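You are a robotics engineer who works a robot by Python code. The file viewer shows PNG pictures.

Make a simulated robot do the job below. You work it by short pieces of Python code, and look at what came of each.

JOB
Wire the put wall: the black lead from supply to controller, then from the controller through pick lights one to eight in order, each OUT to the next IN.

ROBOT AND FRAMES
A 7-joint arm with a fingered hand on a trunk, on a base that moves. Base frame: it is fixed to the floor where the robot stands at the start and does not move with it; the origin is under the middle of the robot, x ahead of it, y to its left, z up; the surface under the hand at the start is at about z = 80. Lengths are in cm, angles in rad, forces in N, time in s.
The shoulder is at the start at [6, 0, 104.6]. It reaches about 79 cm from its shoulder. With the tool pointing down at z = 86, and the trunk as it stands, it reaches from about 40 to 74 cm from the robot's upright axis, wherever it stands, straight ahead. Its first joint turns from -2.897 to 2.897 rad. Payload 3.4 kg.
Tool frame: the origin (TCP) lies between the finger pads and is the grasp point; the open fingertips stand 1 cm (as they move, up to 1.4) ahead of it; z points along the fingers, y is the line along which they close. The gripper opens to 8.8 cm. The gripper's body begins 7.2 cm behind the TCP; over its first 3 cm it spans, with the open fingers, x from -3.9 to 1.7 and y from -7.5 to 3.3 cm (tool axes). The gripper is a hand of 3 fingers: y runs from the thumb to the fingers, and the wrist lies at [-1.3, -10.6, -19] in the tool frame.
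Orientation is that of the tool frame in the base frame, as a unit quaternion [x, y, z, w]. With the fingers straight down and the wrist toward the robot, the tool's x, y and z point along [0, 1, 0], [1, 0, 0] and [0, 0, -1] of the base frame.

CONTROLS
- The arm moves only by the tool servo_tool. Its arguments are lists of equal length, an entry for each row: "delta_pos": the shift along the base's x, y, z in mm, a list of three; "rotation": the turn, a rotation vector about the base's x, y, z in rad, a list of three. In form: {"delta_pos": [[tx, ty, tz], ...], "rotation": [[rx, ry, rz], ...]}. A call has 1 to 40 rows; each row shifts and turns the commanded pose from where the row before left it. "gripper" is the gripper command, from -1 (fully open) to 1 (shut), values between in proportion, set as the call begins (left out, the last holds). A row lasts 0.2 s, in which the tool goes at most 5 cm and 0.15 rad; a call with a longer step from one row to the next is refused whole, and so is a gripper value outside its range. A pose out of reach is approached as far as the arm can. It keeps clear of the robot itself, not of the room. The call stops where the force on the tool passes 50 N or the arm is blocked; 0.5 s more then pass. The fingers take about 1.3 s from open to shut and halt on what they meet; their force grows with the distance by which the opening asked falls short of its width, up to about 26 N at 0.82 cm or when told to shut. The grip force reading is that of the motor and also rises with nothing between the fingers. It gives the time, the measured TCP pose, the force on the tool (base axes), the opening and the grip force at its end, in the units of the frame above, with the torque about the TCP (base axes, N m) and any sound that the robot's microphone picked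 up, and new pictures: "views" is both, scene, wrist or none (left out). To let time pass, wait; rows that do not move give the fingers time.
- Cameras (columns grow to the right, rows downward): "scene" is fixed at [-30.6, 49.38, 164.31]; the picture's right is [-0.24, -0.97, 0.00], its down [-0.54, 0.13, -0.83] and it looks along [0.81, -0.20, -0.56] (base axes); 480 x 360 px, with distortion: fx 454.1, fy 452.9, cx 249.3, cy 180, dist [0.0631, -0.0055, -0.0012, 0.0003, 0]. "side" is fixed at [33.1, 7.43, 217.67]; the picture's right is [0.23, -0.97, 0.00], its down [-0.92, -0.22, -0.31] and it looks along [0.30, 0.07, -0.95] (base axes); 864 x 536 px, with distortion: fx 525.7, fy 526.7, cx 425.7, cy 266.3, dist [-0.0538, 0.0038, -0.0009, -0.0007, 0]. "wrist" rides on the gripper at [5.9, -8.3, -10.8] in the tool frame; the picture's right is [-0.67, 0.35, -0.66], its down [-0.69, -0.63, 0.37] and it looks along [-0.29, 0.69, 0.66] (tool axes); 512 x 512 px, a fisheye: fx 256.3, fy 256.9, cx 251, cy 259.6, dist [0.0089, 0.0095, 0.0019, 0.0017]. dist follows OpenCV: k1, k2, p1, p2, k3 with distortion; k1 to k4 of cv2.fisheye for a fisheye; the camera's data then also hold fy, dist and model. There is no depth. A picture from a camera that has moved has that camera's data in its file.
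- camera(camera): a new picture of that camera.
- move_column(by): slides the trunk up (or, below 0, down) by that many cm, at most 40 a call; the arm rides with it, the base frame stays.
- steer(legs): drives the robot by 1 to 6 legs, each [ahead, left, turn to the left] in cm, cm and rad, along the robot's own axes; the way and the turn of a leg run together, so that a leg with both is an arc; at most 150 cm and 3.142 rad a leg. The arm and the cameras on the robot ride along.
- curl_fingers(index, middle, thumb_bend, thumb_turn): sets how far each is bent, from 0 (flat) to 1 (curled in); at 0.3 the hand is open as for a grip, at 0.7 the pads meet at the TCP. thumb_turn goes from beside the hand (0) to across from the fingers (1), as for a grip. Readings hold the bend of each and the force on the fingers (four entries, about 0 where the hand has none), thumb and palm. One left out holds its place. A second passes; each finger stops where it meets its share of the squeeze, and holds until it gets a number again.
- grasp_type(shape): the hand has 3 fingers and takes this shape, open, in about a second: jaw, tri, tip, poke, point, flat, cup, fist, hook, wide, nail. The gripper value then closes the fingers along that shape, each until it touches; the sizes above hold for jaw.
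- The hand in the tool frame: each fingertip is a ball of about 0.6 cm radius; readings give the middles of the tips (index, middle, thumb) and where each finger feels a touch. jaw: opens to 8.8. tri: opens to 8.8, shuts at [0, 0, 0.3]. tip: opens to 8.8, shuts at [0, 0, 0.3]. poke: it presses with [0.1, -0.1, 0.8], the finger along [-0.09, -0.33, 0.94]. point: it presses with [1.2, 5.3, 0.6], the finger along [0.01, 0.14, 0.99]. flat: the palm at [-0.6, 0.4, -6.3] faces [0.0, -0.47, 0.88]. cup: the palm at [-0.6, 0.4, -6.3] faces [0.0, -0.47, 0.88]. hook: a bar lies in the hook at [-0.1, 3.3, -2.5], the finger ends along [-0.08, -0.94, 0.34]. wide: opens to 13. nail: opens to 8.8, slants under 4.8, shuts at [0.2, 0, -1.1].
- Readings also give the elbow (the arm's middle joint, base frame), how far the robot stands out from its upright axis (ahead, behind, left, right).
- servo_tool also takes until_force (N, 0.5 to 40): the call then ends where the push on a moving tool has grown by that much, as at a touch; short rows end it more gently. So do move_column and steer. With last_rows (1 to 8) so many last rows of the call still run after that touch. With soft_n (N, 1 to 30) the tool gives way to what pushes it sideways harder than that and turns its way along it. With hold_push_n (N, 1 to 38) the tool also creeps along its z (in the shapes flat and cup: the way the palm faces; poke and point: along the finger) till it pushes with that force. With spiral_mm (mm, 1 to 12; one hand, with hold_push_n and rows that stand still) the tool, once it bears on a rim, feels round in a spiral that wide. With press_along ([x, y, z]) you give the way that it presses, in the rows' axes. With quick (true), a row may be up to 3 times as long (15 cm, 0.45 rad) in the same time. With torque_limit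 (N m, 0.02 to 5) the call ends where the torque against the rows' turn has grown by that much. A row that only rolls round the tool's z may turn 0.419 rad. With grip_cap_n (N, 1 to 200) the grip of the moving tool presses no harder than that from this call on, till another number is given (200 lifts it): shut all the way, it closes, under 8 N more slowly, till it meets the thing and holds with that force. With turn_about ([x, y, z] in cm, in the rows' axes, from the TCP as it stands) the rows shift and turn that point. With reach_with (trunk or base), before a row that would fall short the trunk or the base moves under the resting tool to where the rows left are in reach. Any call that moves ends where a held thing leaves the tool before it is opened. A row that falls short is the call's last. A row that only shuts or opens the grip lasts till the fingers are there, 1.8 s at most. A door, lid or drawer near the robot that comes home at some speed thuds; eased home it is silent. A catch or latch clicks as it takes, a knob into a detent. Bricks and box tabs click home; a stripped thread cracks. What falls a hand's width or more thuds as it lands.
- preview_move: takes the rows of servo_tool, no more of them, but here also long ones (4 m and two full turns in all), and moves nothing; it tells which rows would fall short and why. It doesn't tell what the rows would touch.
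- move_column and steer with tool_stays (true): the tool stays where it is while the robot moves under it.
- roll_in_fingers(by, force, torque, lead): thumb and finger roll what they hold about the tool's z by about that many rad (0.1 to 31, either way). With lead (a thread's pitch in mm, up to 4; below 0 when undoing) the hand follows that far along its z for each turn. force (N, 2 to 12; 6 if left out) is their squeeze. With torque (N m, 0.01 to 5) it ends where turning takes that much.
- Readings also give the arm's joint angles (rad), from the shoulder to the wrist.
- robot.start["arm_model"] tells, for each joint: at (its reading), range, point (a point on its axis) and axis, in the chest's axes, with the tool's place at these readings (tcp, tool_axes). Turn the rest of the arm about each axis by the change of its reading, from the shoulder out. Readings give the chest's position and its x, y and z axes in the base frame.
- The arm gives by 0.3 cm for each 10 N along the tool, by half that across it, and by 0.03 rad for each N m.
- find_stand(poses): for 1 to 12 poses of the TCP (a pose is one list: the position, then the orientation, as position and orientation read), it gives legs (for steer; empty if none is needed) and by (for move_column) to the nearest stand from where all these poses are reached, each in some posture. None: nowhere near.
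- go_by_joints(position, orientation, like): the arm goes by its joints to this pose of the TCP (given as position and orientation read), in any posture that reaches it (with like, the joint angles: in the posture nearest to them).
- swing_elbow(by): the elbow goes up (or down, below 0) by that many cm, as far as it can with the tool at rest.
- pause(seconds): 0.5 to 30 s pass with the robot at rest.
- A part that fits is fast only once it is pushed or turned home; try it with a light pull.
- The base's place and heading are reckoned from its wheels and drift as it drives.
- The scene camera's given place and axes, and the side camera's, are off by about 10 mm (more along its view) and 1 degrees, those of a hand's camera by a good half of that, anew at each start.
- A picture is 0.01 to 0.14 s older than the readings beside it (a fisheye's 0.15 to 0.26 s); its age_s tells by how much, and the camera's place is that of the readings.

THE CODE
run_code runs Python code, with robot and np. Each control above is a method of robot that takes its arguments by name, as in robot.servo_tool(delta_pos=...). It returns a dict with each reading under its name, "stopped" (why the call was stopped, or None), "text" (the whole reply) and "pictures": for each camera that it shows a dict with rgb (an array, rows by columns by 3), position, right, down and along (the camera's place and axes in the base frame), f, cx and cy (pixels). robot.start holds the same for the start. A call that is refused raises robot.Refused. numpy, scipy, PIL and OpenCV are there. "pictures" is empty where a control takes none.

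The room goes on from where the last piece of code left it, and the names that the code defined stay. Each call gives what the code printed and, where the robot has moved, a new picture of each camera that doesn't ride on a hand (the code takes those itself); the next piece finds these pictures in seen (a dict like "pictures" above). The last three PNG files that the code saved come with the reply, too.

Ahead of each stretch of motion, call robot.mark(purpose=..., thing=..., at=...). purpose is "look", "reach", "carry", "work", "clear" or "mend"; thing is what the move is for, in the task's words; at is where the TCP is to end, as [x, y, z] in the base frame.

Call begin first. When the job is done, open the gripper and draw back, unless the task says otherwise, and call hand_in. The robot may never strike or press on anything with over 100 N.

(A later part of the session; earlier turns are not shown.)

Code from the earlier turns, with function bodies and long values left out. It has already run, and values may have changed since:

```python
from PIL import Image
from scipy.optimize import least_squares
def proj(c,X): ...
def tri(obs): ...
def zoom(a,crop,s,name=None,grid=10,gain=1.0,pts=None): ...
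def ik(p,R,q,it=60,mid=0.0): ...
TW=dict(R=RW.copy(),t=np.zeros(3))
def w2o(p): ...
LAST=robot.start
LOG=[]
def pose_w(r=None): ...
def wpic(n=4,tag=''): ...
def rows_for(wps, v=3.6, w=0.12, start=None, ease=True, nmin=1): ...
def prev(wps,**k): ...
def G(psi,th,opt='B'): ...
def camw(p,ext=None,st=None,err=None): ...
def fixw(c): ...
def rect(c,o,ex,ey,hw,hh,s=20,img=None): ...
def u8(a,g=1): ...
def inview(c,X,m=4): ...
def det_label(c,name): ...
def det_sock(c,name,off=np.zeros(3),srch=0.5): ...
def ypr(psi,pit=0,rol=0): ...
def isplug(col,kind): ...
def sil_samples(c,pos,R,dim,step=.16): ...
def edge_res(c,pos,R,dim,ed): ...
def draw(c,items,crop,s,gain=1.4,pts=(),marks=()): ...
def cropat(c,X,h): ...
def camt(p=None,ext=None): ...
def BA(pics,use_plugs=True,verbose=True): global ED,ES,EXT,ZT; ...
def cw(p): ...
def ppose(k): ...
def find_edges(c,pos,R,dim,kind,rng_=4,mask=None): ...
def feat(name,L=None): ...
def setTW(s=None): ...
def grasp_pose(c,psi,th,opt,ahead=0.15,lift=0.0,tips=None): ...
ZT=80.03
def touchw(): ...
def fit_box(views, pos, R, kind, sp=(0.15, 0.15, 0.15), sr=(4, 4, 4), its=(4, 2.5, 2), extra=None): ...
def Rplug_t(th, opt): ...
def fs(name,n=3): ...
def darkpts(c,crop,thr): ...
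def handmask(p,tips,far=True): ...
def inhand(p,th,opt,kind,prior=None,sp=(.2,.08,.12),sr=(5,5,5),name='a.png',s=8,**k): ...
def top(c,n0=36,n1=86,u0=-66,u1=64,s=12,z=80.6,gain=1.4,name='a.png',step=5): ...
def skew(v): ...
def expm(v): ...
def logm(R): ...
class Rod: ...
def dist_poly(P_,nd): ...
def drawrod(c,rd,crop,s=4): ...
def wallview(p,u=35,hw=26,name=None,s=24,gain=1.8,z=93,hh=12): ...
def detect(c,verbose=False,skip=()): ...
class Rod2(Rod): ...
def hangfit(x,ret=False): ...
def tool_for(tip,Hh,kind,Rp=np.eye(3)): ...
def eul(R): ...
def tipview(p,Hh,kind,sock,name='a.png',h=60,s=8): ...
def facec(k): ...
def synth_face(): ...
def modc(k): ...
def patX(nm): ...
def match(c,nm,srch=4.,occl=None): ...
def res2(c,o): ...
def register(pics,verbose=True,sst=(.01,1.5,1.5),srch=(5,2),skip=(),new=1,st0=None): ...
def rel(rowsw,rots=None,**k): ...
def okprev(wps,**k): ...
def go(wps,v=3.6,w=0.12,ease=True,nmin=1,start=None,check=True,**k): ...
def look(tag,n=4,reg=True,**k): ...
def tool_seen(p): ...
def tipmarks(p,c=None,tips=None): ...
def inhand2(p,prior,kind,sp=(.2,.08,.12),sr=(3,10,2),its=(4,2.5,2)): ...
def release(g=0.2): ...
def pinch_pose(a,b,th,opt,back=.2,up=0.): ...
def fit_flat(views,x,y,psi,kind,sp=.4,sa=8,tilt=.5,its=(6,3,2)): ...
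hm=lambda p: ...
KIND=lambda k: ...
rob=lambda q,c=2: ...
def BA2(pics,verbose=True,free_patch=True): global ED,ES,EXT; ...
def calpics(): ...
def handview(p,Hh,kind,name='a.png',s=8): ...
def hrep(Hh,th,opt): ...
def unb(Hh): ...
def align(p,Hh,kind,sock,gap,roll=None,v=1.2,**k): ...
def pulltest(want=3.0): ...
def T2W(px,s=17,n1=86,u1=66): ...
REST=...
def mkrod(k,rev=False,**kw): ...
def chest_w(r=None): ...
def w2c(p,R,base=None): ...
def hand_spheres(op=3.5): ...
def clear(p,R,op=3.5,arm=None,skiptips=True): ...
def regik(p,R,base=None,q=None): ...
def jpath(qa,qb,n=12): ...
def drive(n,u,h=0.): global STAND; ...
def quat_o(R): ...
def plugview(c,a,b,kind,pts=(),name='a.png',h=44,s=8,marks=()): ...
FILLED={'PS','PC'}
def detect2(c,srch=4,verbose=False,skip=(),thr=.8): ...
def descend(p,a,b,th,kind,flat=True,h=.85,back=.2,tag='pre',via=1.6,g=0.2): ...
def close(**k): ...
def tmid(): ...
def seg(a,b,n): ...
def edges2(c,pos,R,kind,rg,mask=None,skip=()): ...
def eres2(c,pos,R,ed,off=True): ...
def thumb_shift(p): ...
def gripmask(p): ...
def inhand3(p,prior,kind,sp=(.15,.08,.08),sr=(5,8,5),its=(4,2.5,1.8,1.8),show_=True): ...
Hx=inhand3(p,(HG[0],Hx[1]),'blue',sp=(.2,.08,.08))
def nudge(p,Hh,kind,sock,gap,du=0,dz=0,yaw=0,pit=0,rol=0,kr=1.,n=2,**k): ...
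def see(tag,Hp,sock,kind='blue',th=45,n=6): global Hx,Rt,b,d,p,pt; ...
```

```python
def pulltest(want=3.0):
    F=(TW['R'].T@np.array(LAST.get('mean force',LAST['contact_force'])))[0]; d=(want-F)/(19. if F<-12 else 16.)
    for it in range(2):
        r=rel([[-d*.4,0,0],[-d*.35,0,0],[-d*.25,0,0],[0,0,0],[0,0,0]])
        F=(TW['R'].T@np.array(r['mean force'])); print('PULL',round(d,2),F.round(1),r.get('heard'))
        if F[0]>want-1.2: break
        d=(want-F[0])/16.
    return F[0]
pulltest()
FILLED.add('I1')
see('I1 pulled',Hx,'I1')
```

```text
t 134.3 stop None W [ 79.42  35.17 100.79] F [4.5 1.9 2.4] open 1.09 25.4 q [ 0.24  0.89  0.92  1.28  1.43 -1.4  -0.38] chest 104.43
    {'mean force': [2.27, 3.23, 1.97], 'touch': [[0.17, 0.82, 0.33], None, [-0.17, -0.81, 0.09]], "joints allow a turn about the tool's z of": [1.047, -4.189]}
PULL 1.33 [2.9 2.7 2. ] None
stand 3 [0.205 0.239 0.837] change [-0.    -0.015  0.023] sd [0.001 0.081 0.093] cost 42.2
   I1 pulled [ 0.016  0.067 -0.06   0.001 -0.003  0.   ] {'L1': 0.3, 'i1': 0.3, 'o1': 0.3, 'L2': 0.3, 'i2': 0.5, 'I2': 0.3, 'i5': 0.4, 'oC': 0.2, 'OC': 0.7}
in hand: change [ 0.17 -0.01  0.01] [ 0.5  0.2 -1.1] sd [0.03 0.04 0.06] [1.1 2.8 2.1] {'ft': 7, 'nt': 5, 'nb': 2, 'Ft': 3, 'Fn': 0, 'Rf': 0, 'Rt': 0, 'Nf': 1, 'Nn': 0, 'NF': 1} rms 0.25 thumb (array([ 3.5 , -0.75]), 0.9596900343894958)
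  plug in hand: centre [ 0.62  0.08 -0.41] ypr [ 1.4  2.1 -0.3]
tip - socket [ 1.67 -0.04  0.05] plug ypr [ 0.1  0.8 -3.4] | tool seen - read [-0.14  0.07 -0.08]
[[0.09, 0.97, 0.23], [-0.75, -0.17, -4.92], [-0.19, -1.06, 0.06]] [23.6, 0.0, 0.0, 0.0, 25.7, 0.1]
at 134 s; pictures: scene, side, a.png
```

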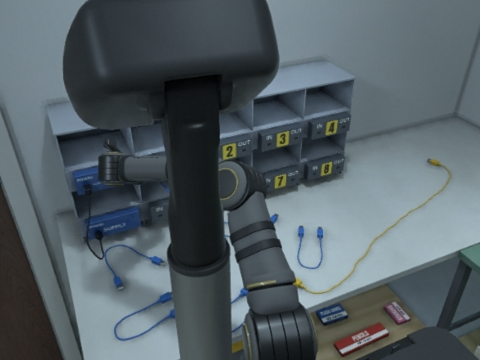

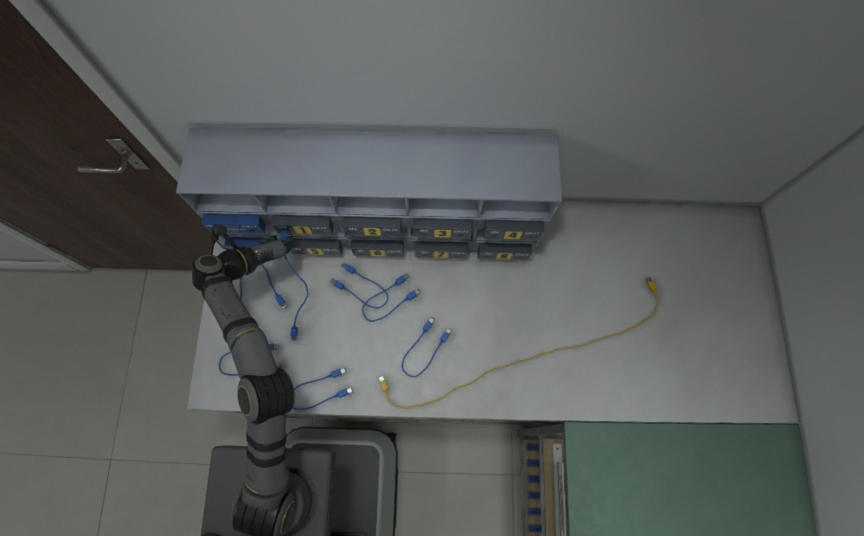

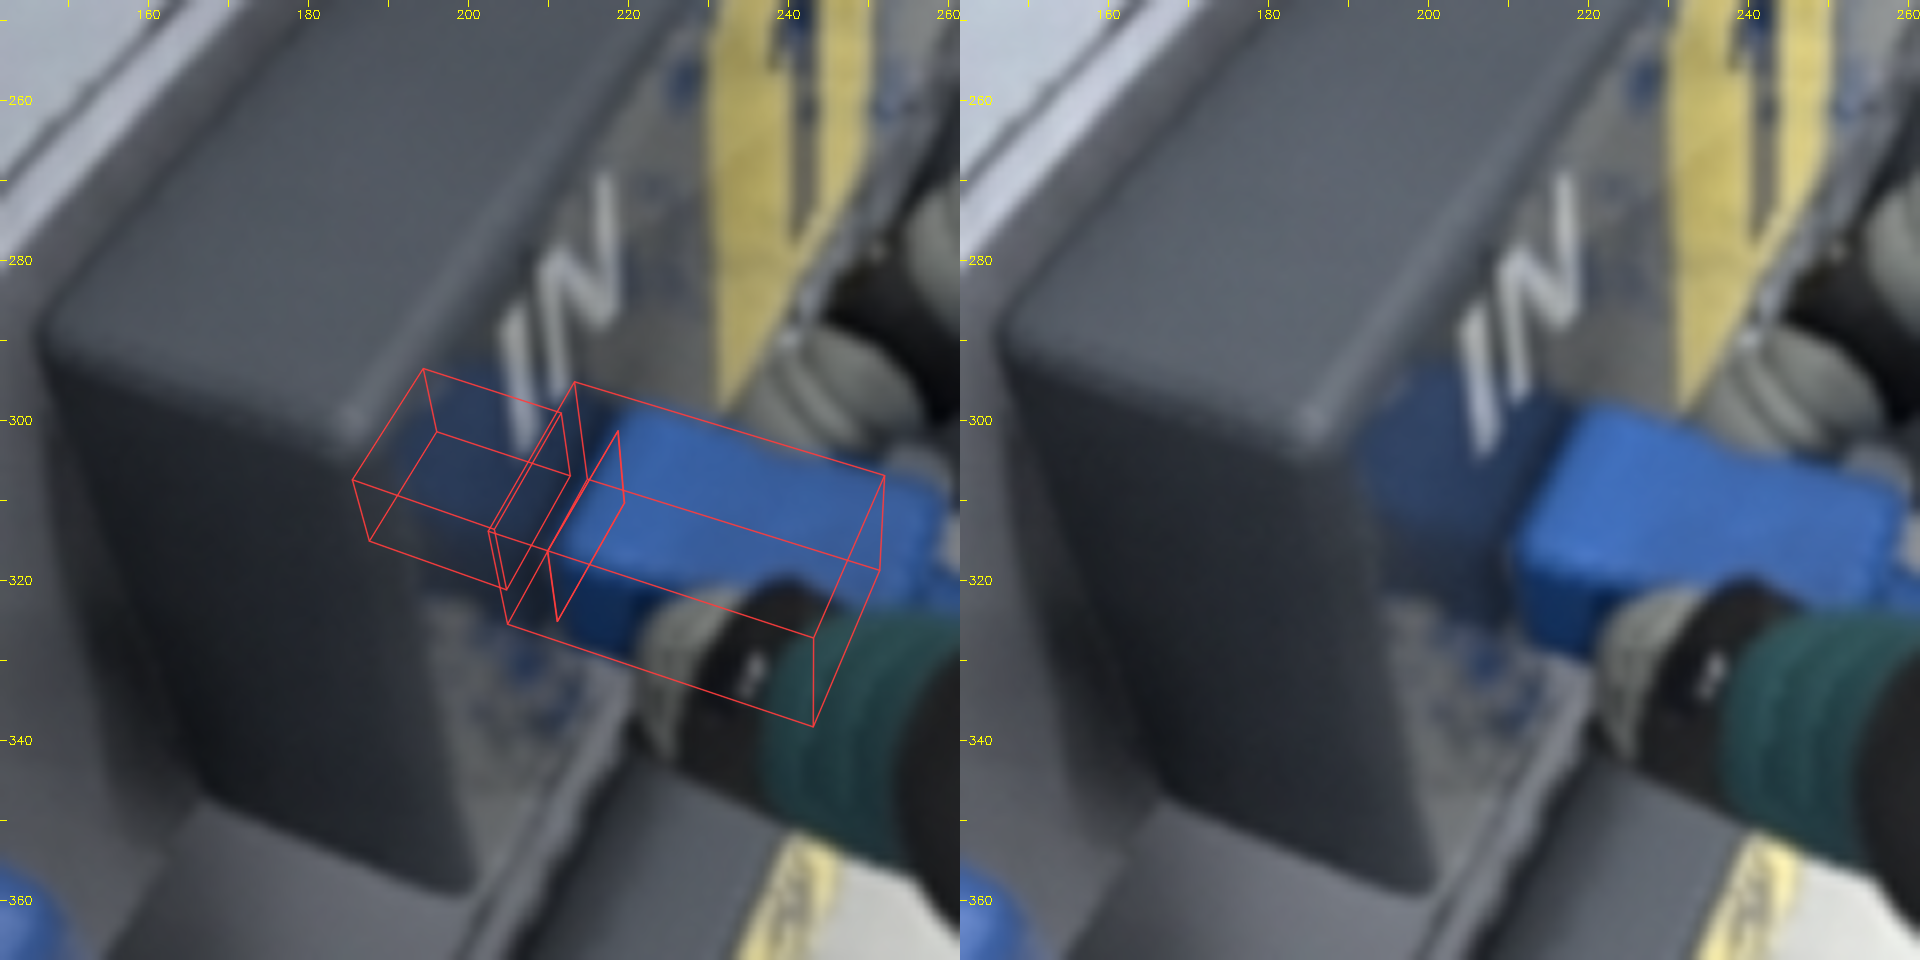

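```python
robot.mark(purpose='clear',thing='blue lead plug in pick light 1 IN',at=w2o(pose_w()[0]).tolist())
release(0.2)
cd=fs('side',4); cs=fs('scene',4)
uv=proj(cd,np.array([62,35,84.]))[0]; print(uv)
zoom(cd['flt'],(230,220,370,400),7,'a.png',gain=1.6)
p=look('I1 released',n=4)
zoom(p['flt'],(0,0,512,512),2,'b.png',gain=1.5,grid=20);
```

```text
t 136.6 stop None W [ 79.37  35.17 100.83] F [-0.5  1.  -0.3] open 3.51 0.0 q [ 0.24  0.9   0.92  1.28  1.43 -1.4  -0.38] chest 104.48
    {'mean force': [0.51, 0.77, 0.0], "joints allow a turn about the tool's z of": [1.047, -4.189]}
[293.38  320.478]
stand 3 [0.205 0.263 0.797] change [ 0.     0.024 -0.041] sd [0.001 0.081 0.094] cost 40.7
   I1 released [-0.044  0.066  0.001  0.001 -0.001 -0.   ] {'L1': 0.3, 'i1': 0.5, 'o1': 0.2, 'L2': 0.8, 'i2': 0.4, 'i5': 0.3, 'oC': 0.4, 'OC': 0.5}
at 137 s; pictures: scene, side, a.png, b.png
```

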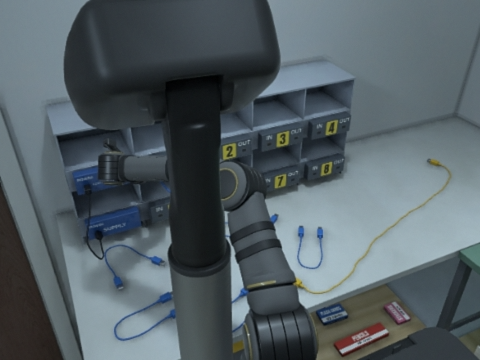

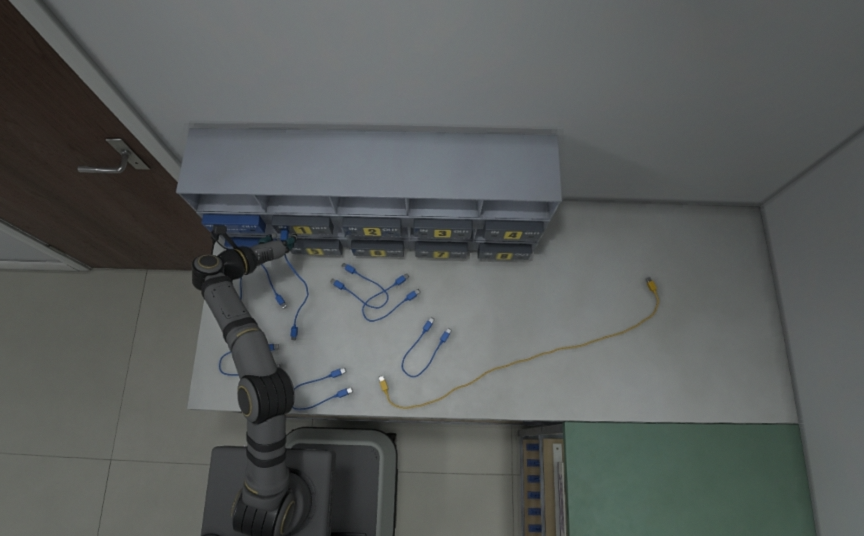

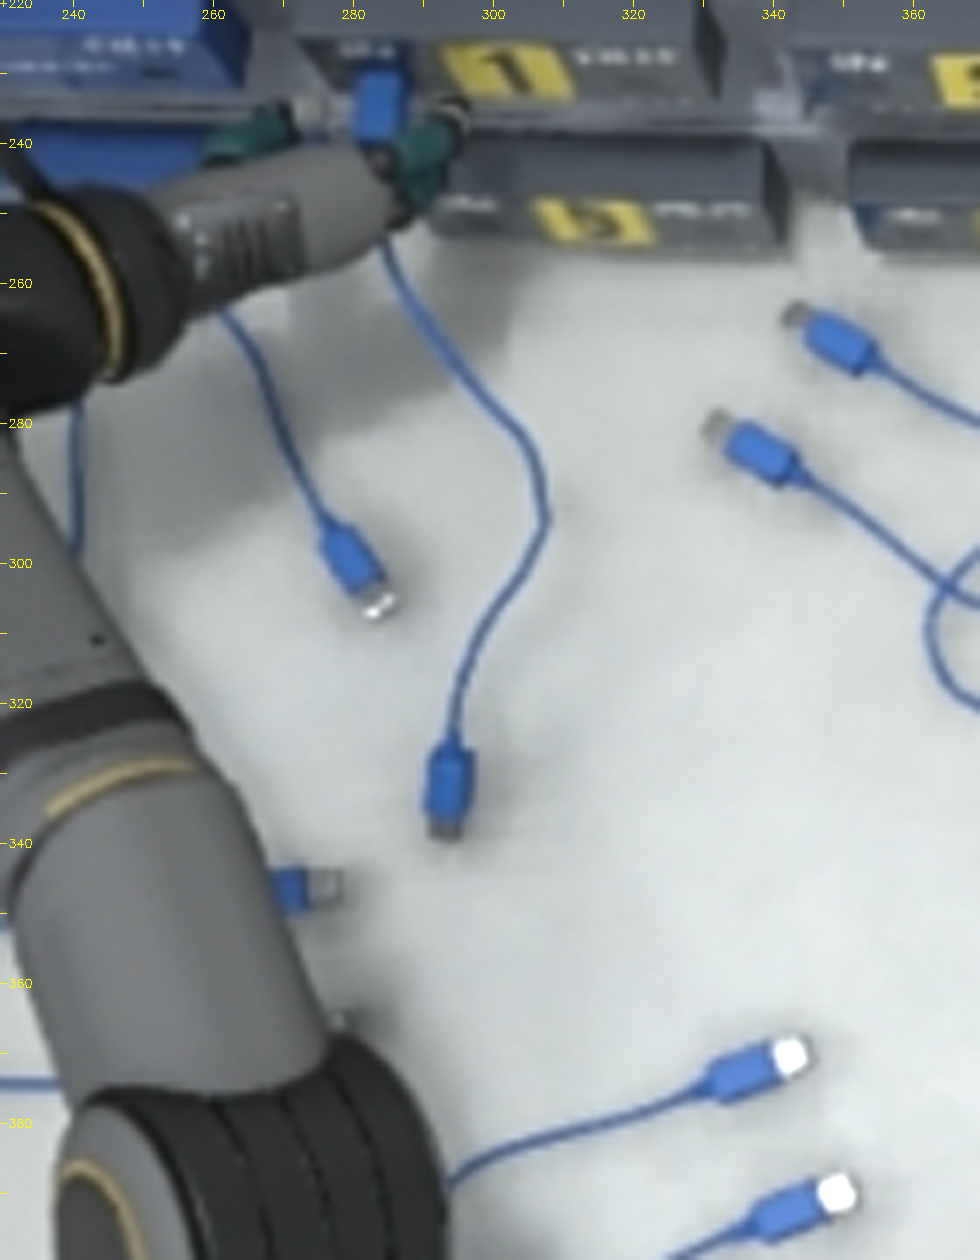

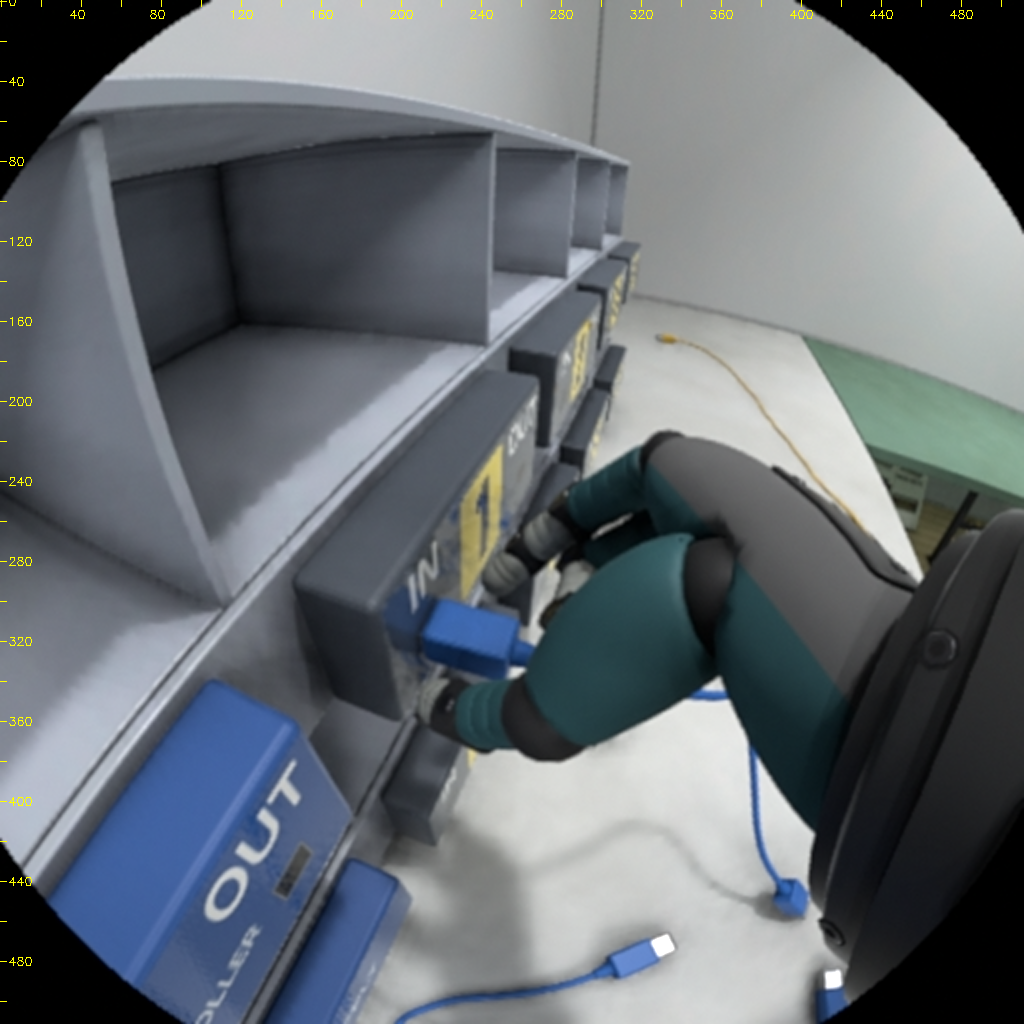

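```python
c=cw(p); pt,Rt=tool_seen(p)
a0=feat('I1')-[1.3,0,0]; Htrue=(Rt.T@(a0-pt),Rt.T)
Hx=inhand3(p,Htrue,'blue',sp=(.3,.3,.3)); d,b,_,_=tipview(p,Hx,'blue','I1',name='c.png')
print('ray',((a0-c['position'])/np.linalg.norm(a0-c['position'])).round(2),np.linalg.norm(a0-c['position']))
X,e=tri([(cd,(293.7,331.5)),(c,(395,448.5))]); print(X,e)
a,b,eds,x,sd,rms=fit_box([(cd,None),(c,hm(p))],X,ypr(np.radians(175),np.radians(-38)),'blue',sp=(.4,.4,.4),sr=(12,10,8),its=(3,2,2,1.5))
print(a,eul(b),x.round(2),sd.round(2),rms,[len(e[0]) for e in eds],'tip',a+b[:,0]*2.5)
i1=plugview(cd,a,b,'blue',eds[0][1],None,h=22,s=14); i2=plugview(c,a,b,'blue',eds[1][1],None,h=22,s=14)
Image.fromarray(np.vstack([i1,i2])).save('a.png')
```

```text
in hand: change [-0.04 -0.05  0.01] [-2.   1.6 -0.3] sd [0.02 0.07 0.09] [0.9 1.2 1. ] {'ft': 9, 'nt': 14, 'nb': 1, 'Ft': 0, 'Fn': 1, 'Rf': 4, 'Rt': 5, 'Nf': 0, 'Nn': 0, 'NF': 0} rms 0.23 thumb (array([-4., 10.]), 0.7545144557952881)
tip - socket [ 1.16 -0.07 -0.06] plug ypr [-0.3 -1.6 -2. ] | tool seen - read [-0.1   0.03 -0.06]
ray [ 0.23 -0.56 -0.8 ] 15.304781942823753
[59.511 35.257 81.704] [0.19805966772155373, 0.38926528150212447]
[59.481 35.211 81.702] [168.562 -36.066  -1.08 ] [ 0.02  0.05  0.01  2.8  -1.88 -5.16] [0.05 0.02 0.03 2.81 1.85 1.19] 0.5546682241686612 [44, 44] tip [57.5   35.612 80.23 ]
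at 137 s; pictures: c.png, a.png
```

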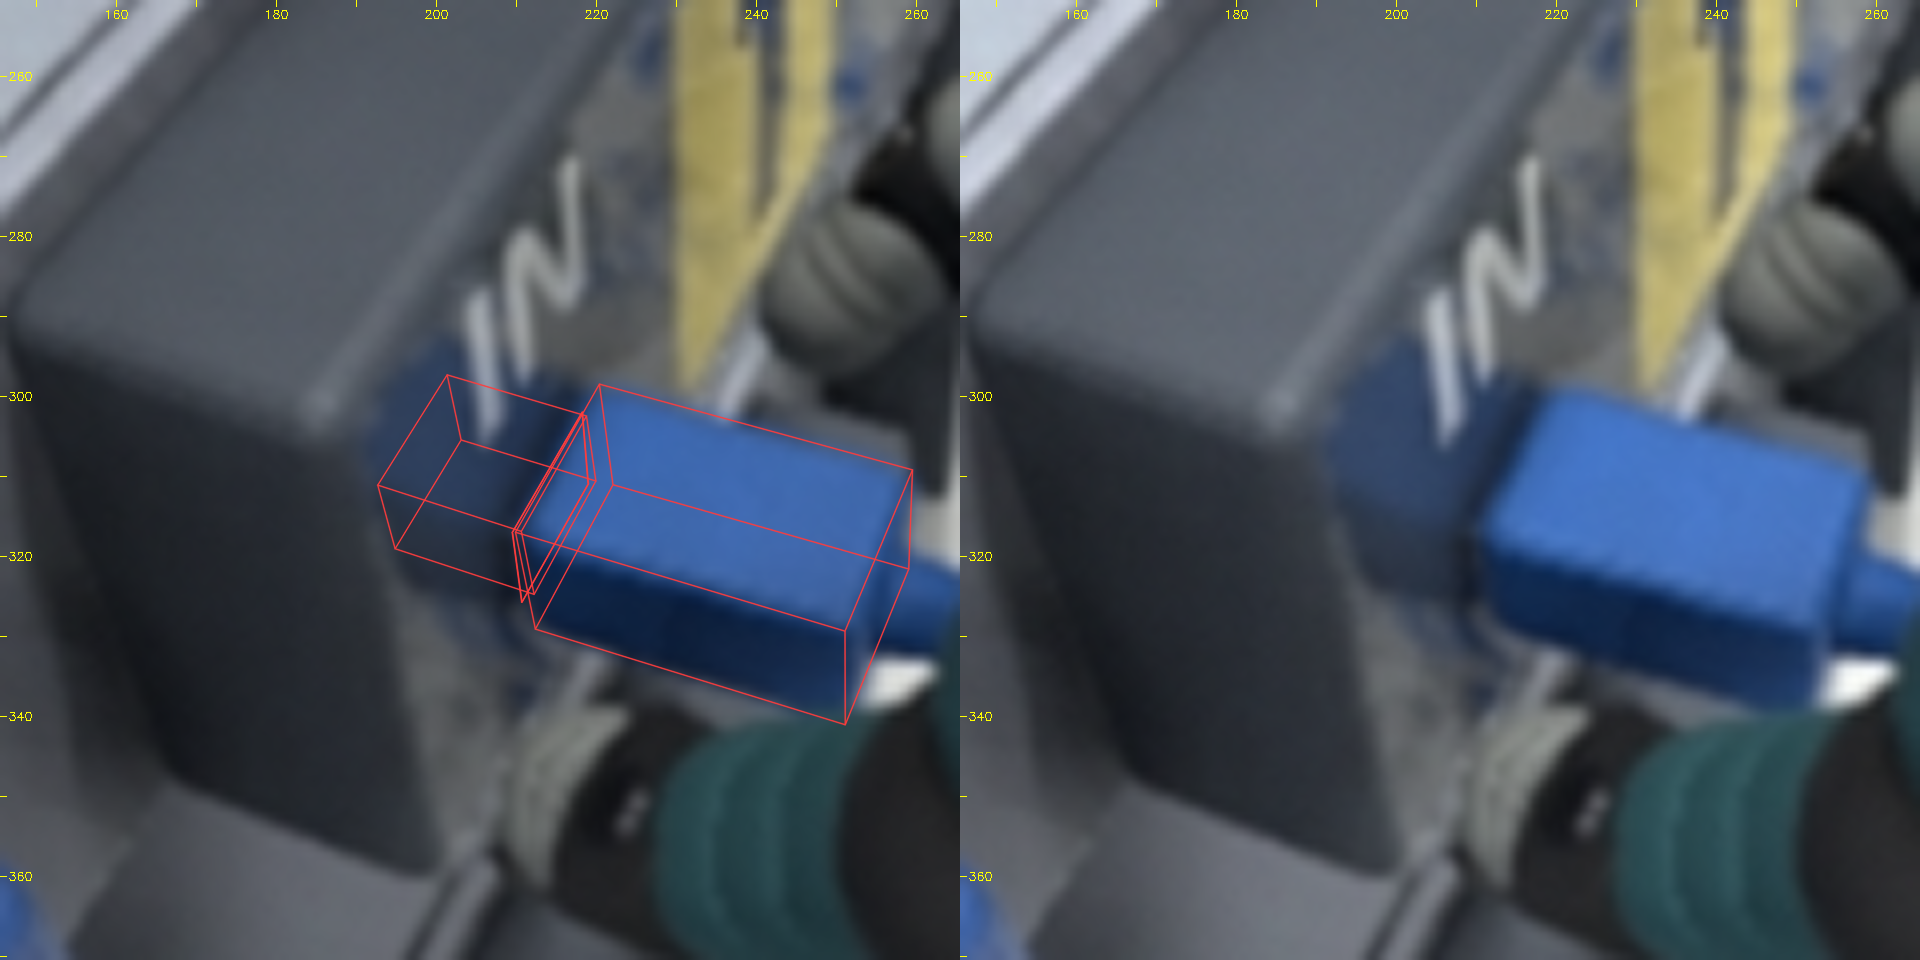

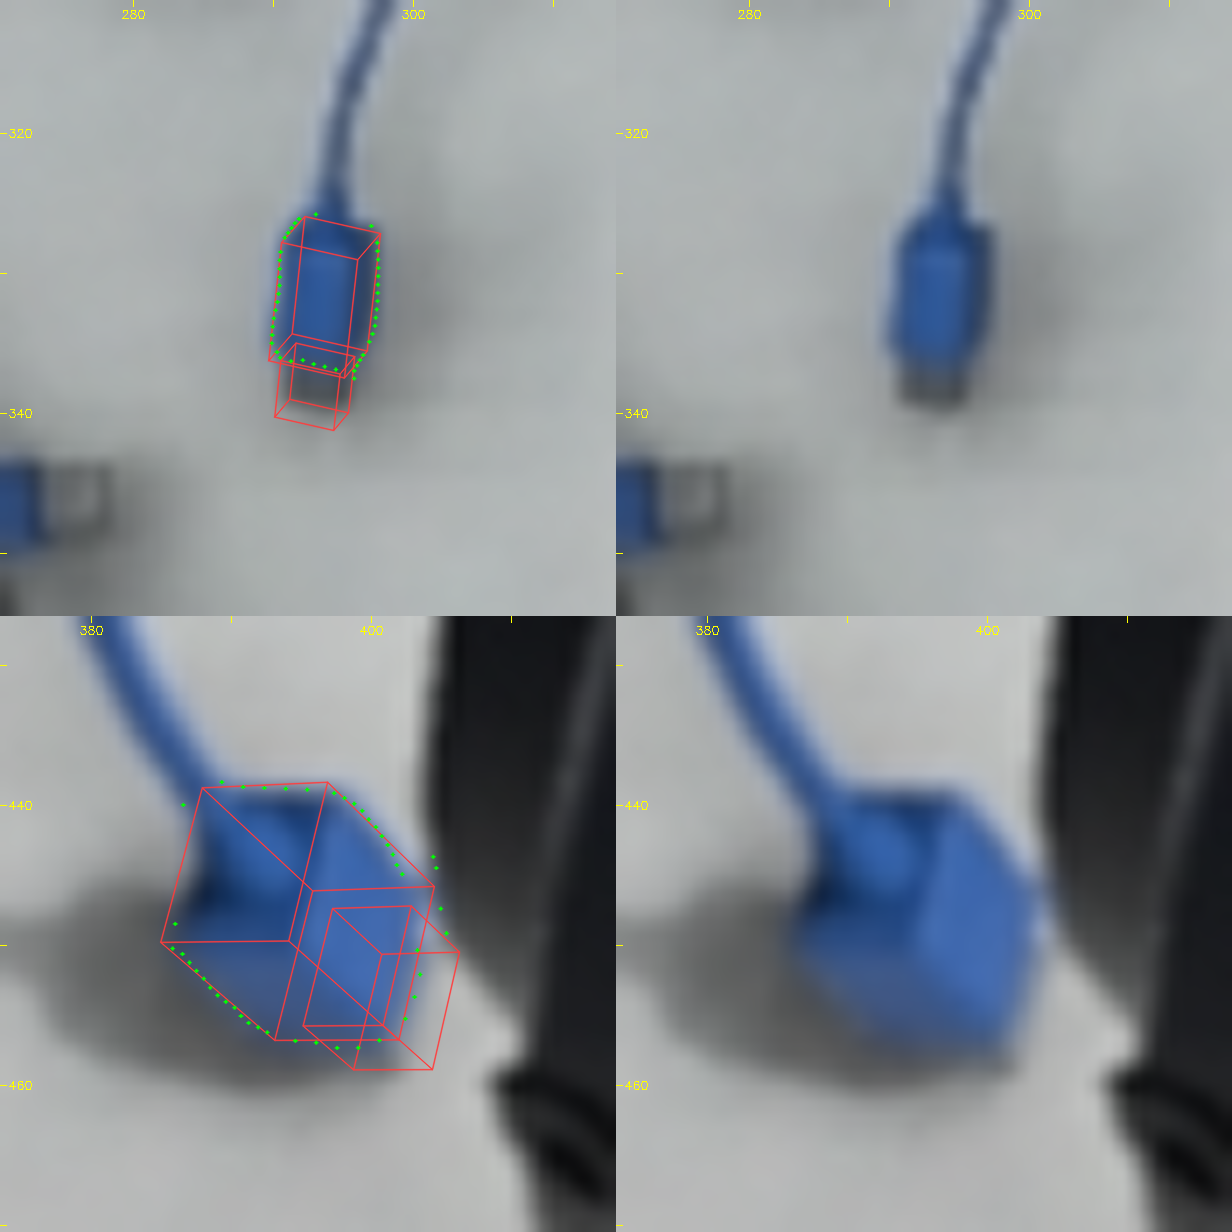

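```python
Lc=np.linalg.norm(np.diff(REST['e'][0][:,:2],axis=0),axis=1).sum(); print('cord',Lc)
def pdist(uv,poly):
    poly=np.array(poly,float); A=poly[:-1]; D=poly[1:]-A
    t=np.clip(((uv[:,None]-A[None])*D[None]).sum(2)/(D*D).sum(1),0,1); Q=A[None]+t[...,None]*D[None]
    return np.linalg.norm(uv[:,None]-Q,axis=2).min(1)
def cord3d(P0,P1,traces,L=None,N=16,init=None,wb=1.):
    # P0,P1: (centre,R) of the plugs; traces: list of (camera, pixel points on the cord)
    L=L or Lc; s0=P0[0]-1.3*P0[1][:,0]; s1=P1[0]-1.3*P1[1][:,0]; l=L/N
    e0=np.array([s0,s0-l*P0[1][:,0]]); e1=np.array([s1-l*P1[1][:,0],s1]); t=np.linspace(0,1,N+1)[2:-2,None]
    k=L*.9; h=lambda t:(2*t**3-3*t**2+1)*s0+(t**3-2*t**2+t)*(-k*P0[1][:,0])+(-2*t**3+3*t**2)*s1+(t**3-t**2)*(k*P1[1][:,0])
    X0=h(t) if init is None else init
    def f(x):
        X=np.vstack([e0,x.reshape(-1,3),e1]); r=[(np.linalg.norm(np.diff(X,axis=0),axis=1)-l)*10,wb*np.diff(X,2,axis=0).ravel()*2,np.minimum(0,X[:,2]-ZT-.2)*10]
        for c,q in traces: r.append(pdist(np.array(q,float),proj(c,X))*.7)
        return np.concatenate(r)
    s=least_squares(f,X0.ravel()); X=np.vstack([e0,s.x.reshape(-1,3),e1])
    print('cord fit',[pdist(np.array(q,float),proj(c,X)).max().round(1) for c,q in traces])
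    tt=np.linspace(0,N,4*N+1); return np.array([np.interp(tt,np.arange(N+1),X[:,i]) for i in range(3)]).T
SEAT=lambda s:(feat(s)-[1.3,0,0],np.eye(3))
Xe=cord3d(SEAT('I1'),(a,b),[(cd,[(284.5,256),(290,266),(297,275),(304,282),(307,293),(303,301),(298,309),(295,319)]),(c,[(348,347),(361,348),(376,375),(378,400),(381,425),(387,438)])])
print(Xe[::4].round(1)); SOFT={'e':Xe}
E2=(a.copy(),b.copy())
for th in (40,45,50,55):
    gp,gR=pinch_pose(a,b,th,'B'); print(th,gp.round(1),clear(gp,gR),regik(gp,gR))
```

```text
cord 28.451542162718027
cord fit [np.float64(0.5), np.float64(1.8)]
[[ 78.1  35.3 100.3]
 [ 76.4  35.3 100.3]
 [ 74.7  34.9  99.8]
 [ 73.3  34.2  99. ]
 [ 72.1  33.4  98. ]
 [ 71.1  32.5  96.8]
 [ 70.2  31.5  95.6]
 [ 69.3  30.7  94.3]
 [ 68.3  30.3  93. ]
 [ 67.3  30.4  91.5]
 [ 66.4  31.   90.2]
 [ 65.6  31.9  88.8]
 [ 64.8  32.8  87.5]
 [ 64.   33.6  86.2]
 [ 63.   34.3  84.8]
 [ 61.9  34.7  83.5]
 [ 60.5  35.   82.5]]
40 [59.7 35.3 82.1] {'hard': (2.0, 11, 't'), 'e': (1.0, 6)} [ 0.492  0.739  0.376  1.735  0.555  0.86  -1.962]
45 [59.7 35.3 82.1] {'hard': (2.0, 11, 't'), 'e': (0.8, 6)} [ 0.434  0.782  0.316  1.646  0.545  0.965 -1.89 ]
50 [59.7 35.3 82.1] {'hard': (2.0, 11, 't'), 'e': (0.6, 6)} [ 0.397  0.836  0.28   1.553  0.527  1.066 -1.816]
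55 [59.8 35.3 82.1] {'hard': (2.0, 11, 't'), 'e': (0.5, 6)} [ 0.377  0.898  0.267  1.456  0.501  1.164 -1.738]
at 137 s; pictures: none, as the robot has not moved
```

```python
def pathclear(wps,start=None,**k):
    dp,dr,PP,RR=rows_for(wps,start=start,**k); worst={}
    for i,(q,R) in enumerate(zip(PP,RR.as_matrix())):
        for kk,vv in clear(q,R).items():
            if i>1 and (kk not in worst or vv[0]<worst[kk][0][0]): worst[kk]=(vv,i)
    print(len(dp),'rows, worst',worst)
def track(wps,q=None,start=None,every=3,**k):
    dp,dr,PP,RR=rows_for(wps,start=start,**k); q=np.array(LAST['joint angles'] if q is None else q)
    for i,(x,R) in enumerate(zip(PP,RR.as_matrix())):
        pc,Rc_=w2c(x,R,None); q,e,pts=ik(pc,Rc_,q,30)
        if i%every==0 or i==len(PP)-1: print('  ',i,x.round(0),q.round(2),round(e,2))
    return q
th=45; gp,gR=pinch_pose(*E2,th,'B'); hov=gp+gR@[1.2,-2.8,-4.6]+[0,0,1.0]
p0,R0=pose_w()
wps=[(p0+[-2.5,0,3.2],None),([69,37,105],G(35,50)),([60,37,99],G(100,65)),(hov,gR)]
pathclear(wps); okprev(wps); track(wps); print(hov)
for l in LOG[-40:]: print(l['t'],np.round(l['joint angles'],2))
```

```text
31 rows, worst {'hard': ((2.8, 11, '1'), 2)}
31 rows: every row is in reach
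fingertips at the last pose, as now bent (base frame): [[50.9, 46.7, 87.4], [52.3, 44.1, 91.6], [51.1, 42.0, 87.4]]
   0 [ 79.  35. 101.] [ 0.24  0.89  0.91  1.28  1.43 -1.41 -0.38] 0.0
   3 [ 75.  35. 104.] [ 0.44  0.66  1.04  1.59  1.5  -1.3  -0.36] 0.01
   6 [ 71.  37. 105.] [ 0.9   0.36  1.28  1.99  1.5  -0.79 -0.34] 0.01
   9 [ 67.  37. 105.] [ 1.69  0.16  1.79  2.21  1.01 -0.17  0.05] 0.0
   12 [ 64.  37. 103.] [ 1.66  0.66  1.67  2.28  0.59 -0.04 -0.1 ] 0.01
   15 [ 61.  37. 101.] [ 1.6   0.95  1.5   2.18  0.39  0.29 -0.31] 0.0
   18 [60. 37. 99.] [ 1.45  1.1   1.35  1.97  0.25  0.64 -0.45] 0.0
   21 [59. 37. 96.] [ 1.33  1.12  1.32  1.83  0.09  0.82 -0.62] 0.0
   24 [59. 36. 94.] [ 1.24  1.13  1.29  1.72 -0.07  0.96 -0.81] 0.0
   27 [59. 34. 91.] [ 1.16  1.13  1.28  1.67 -0.23  1.05 -1.01] 0.0
   30 [59. 33. 88.] [ 1.12  1.12  1.26  1.67 -0.39  1.07 -1.2 ] 0.0
   31 [59. 33. 88.] [ 1.11  1.12  1.25  1.67 -0.41  1.07 -1.22] 0.01
[58.702 32.532 87.805]
46.0 [ 2.4  -1.26  2.09  1.13  0.33  0.85  1.79]
48.9 [ 2.23 -1.48  2.38  1.26 -1.13  1.12  3.01]
49.8 [ 2.23 -1.48  2.38  1.26 -1.13  1.12  3.01]
54.2 [ 2.65 -0.92  2.52  1.5   0.62  0.34  1.69]
56.3 [ 2.65 -0.92  2.52  1.5   0.62  0.34  1.69]
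57.3 [ 2.6  -1.    2.37  1.36  0.68  0.6   1.71]
60.1 [ 2.53 -1.12  2.19  1.3   0.92  0.71  1.62]
61.0 [ 2.52 -1.11  2.19  1.31  0.92  0.7   1.61]
61.9 [ 2.51 -1.1   2.19  1.33  0.92  0.69  1.6 ]
63.3 [ 2.51 -1.1   2.19  1.34  0.92  0.69  1.6 ]
68.1 [ 2.58 -1.04  2.12  2.01  1.96  1.51 -1.46]
69.4 [ 2.6  -1.11  2.19  2.    2.02  1.51 -1.52]
70.3 [ 2.6  -1.11  2.19  2.    2.02  1.51 -1.52]
72.2 [ 2.6  -1.11  2.19  2.    2.02  1.51 -1.52]
76.8 [ 2.38 -0.7   2.4   1.44  2.61 -0.77 -0.74]
78.6 [ 2.54 -0.74  2.51  1.22  2.78 -0.92 -1.14]
81.6 [ 2.57 -0.78  2.52  1.15  2.8  -0.94 -1.16]
82.9 [ 2.47 -0.82  2.44  1.18  2.76 -0.98 -0.93]
84.5 [ 2.52 -0.78  2.49  1.19  2.76 -0.94 -1.13]
86.9 [ 2.54 -0.8   2.5   1.15  2.77 -0.95 -1.14]
90.3 [ 2.57 -0.83  2.51  1.09  2.79 -0.97 -1.15]
92.8 [ 2.59 -0.86  2.52  1.04  2.8  -1.   -1.16]
94.4 [ 2.57 -0.82  2.51  1.1   2.79 -0.96 -1.15]
96.7 [ 2.57 -0.83  2.51  1.1   2.79 -0.97 -1.15]
98.9 [ 1.95  0.3   2.22  2.23  1.82 -0.75 -0.68]
100.6 [ 1.95  0.3   2.22  2.23  1.82 -0.75 -0.68]
103.7 [ 0.66  0.77  0.24  1.7   0.87  1.15 -1.33]
105.5 [ 0.6   0.92  0.27  1.66  0.89  1.02 -1.38]
107.8 [ 0.6   0.92  0.27  1.66  0.89  1.02 -1.38]
114.3 [ 0.37  0.78  1.    1.54  1.46 -1.38 -0.2 ]
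117.3 [ 0.31  0.84  0.97  1.41  1.45 -1.41 -0.21]
120.1 [ 0.33  0.82  0.97  1.44  1.44 -1.36 -0.36]
122.7 [ 0.32  0.83  0.96  1.42  1.44 -1.35 -0.37]
123.8 [ 0.28  0.85  0.94  1.38  1.44 -1.41 -0.33]
125.8 [ 0.28  0.86  0.94  1.36  1.43 -1.41 -0.34]
128.4 [ 0.25  0.88  0.93  1.31  1.43 -1.41 -0.37]
130.6 [ 0.25  0.89  0.92  1.29  1.44 -1.41 -0.38]
133.2 [ 0.22  0.92  0.91  1.22  1.43 -1.41 -0.41]
134.3 [ 0.24  0.89  0.92  1.28  1.43 -1.4  -0.38]
136.6 [ 0.24  0.9   0.92  1.28  1.43 -1.4  -0.38]
at 137 s; pictures: scene, side
```

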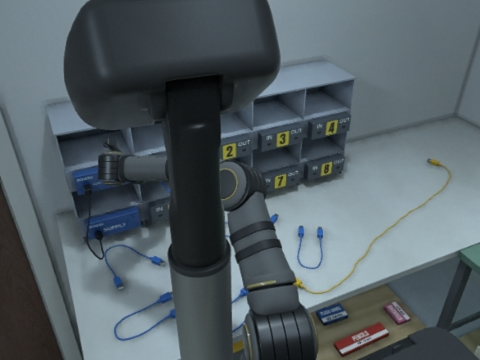

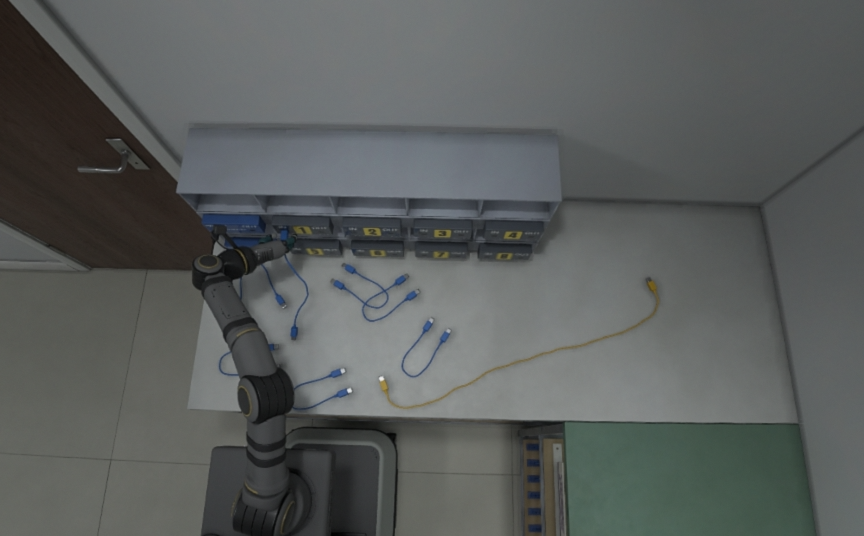

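```python
wps=[(p0+[-2.5,0.3,2.6],None),([70,39,101.5],G(20,48)),([62,39,93],G(80,62)),(hov,gR)]
pathclear(wps); okprev(wps); track(wps,every=2);
```

```text
30 rows, worst {'hard': ((3.1, 11, '1'), 2)}
30 rows: every row is in reach
fingertips at the last pose, as now bent (base frame): [[50.9, 46.7, 87.4], [52.3, 44.1, 91.6], [51.1, 42.0, 87.4]]
   0 [ 79.  35. 101.] [ 0.24  0.89  0.91  1.28  1.43 -1.41 -0.38] 0.0
   2 [ 77.  36. 103.] [ 0.31  0.77  0.97  1.42  1.48 -1.42 -0.37] 0.0
   4 [ 72.  38. 102.] [ 0.54  0.56  1.11  1.83  1.47 -1.17 -0.23] 0.01
   6 [ 69.  39. 101.] [ 0.8   0.39  1.23  2.11  1.34 -0.83 -0.1 ] 0.01
   8 [67. 39. 99.] [ 1.07  0.33  1.32  2.29  0.92 -0.54  0.19] 0.0
   10 [65. 39. 97.] [ 1.29  0.56  1.39  2.38  0.38 -0.48  0.33] 0.0
   12 [63. 39. 95.] [ 1.4   0.88  1.35  2.37 -0.01 -0.34  0.25] 0.0
   14 [62. 39. 93.] [ 1.47  1.2   1.33  2.27 -0.28 -0.06  0.15] 0.0
   16 [61. 39. 92.] [ 1.47  1.32  1.34  2.17 -0.42  0.16  0.01] 0.0
   18 [61. 38. 91.] [ 1.45  1.4   1.37  2.08 -0.51  0.37 -0.13] 0.0
   20 [60. 38. 90.] [ 1.41  1.45  1.41  1.98 -0.57  0.57 -0.29] 0.0
   22 [60. 37. 89.] [ 1.36  1.48  1.44  1.89 -0.62  0.74 -0.45] 0.0
   24 [59. 36. 89.] [ 1.3   1.48  1.46  1.81 -0.66  0.9  -0.6 ] 0.0
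   26 [59. 35. 88.] [ 1.25  1.46  1.48  1.74 -0.71  1.04 -0.76] 0.0
   28 [59. 33. 88.] [ 1.2   1.44  1.5   1.69 -0.76  1.16 -0.91] 0.0
   30 [59. 33. 88.] [ 1.17  1.42  1.51  1.67 -0.79  1.21 -0.99] 0.01
at 137 s; pictures: scene, side
```

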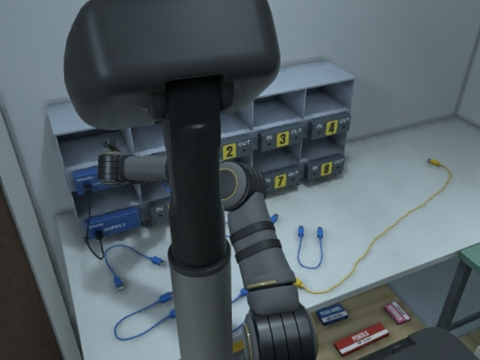

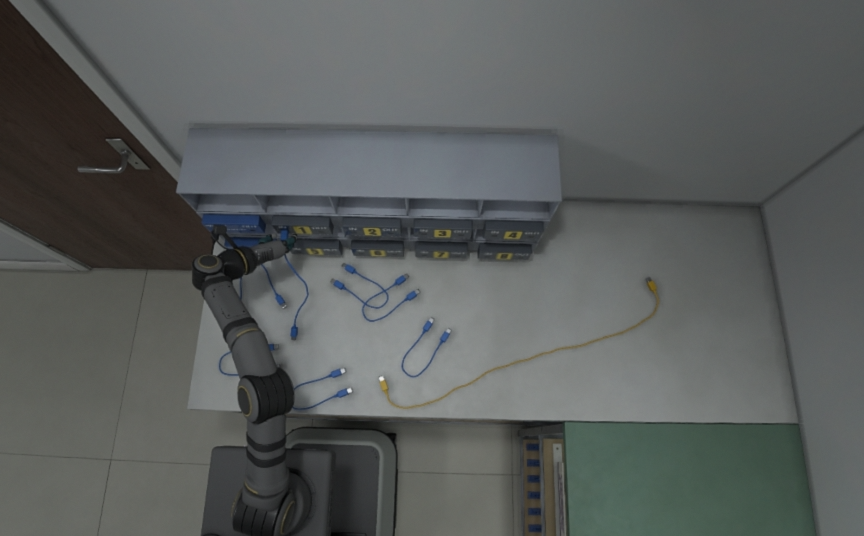

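```python
robot.mark(purpose='reach',thing='free plug of the blue lead from pick light 1 IN',at=w2o(gp).tolist())
go(wps,gripper=0.1)
p=look('hover e2'); c=cw(p)
a,b,eds,x,sd,rms=fit_box([(c,hm(p))],*E2,'blue',sp=(.2,.2,.2),sr=(4,4,4),its=(6,3,2,1.5))
print(a,eul(b),x.round(2),sd.round(2),rms,[len(e[0]) for e in eds],'tip',a+b[:,0]*2.5)
plugview(c,a,b,'blue',eds[0][1],'a.png')
zoom(p['flt'],(0,0,512,512),2,'b.png',gain=1.3,grid=20);
```

```text
t 143.0 stop None W [58.37 32.35 87.69] F [ 0.4 -1.1  0.7] open 3.89 0.0 q [ 1.18  1.37  1.47  1.68 -0.73  1.18 -1.02] chest 104.43
    {"joints allow a turn about the tool's z of": [4.712, -1.92]}
   err [-0.34 -0.18 -0.11] [ 0.01  0.13 -0.2 ]
stand 3 [0.205 0.276 0.751] change [ 0.001  0.013 -0.046] sd [0.001 0.088 0.101] cost 49.0
   hover e2 [ 0.119 -0.045 -0.102  0.006  0.005 -0.007] {'O5': 1.8, 'pC': 0.3, 'cC': 0.0, 'OC': 0.7}
[59.757 35.079 81.726] [170.328 -41.074   0.196] [-0.25  0.08 -0.15  0.17  5.    1.42] [0.04 0.06 0.1  2.69 2.34 1.62] 0.4104723435680457 [43] tip [57.899 35.395 80.083]
at 143 s; pictures: scene, side, a.png, b.png
```

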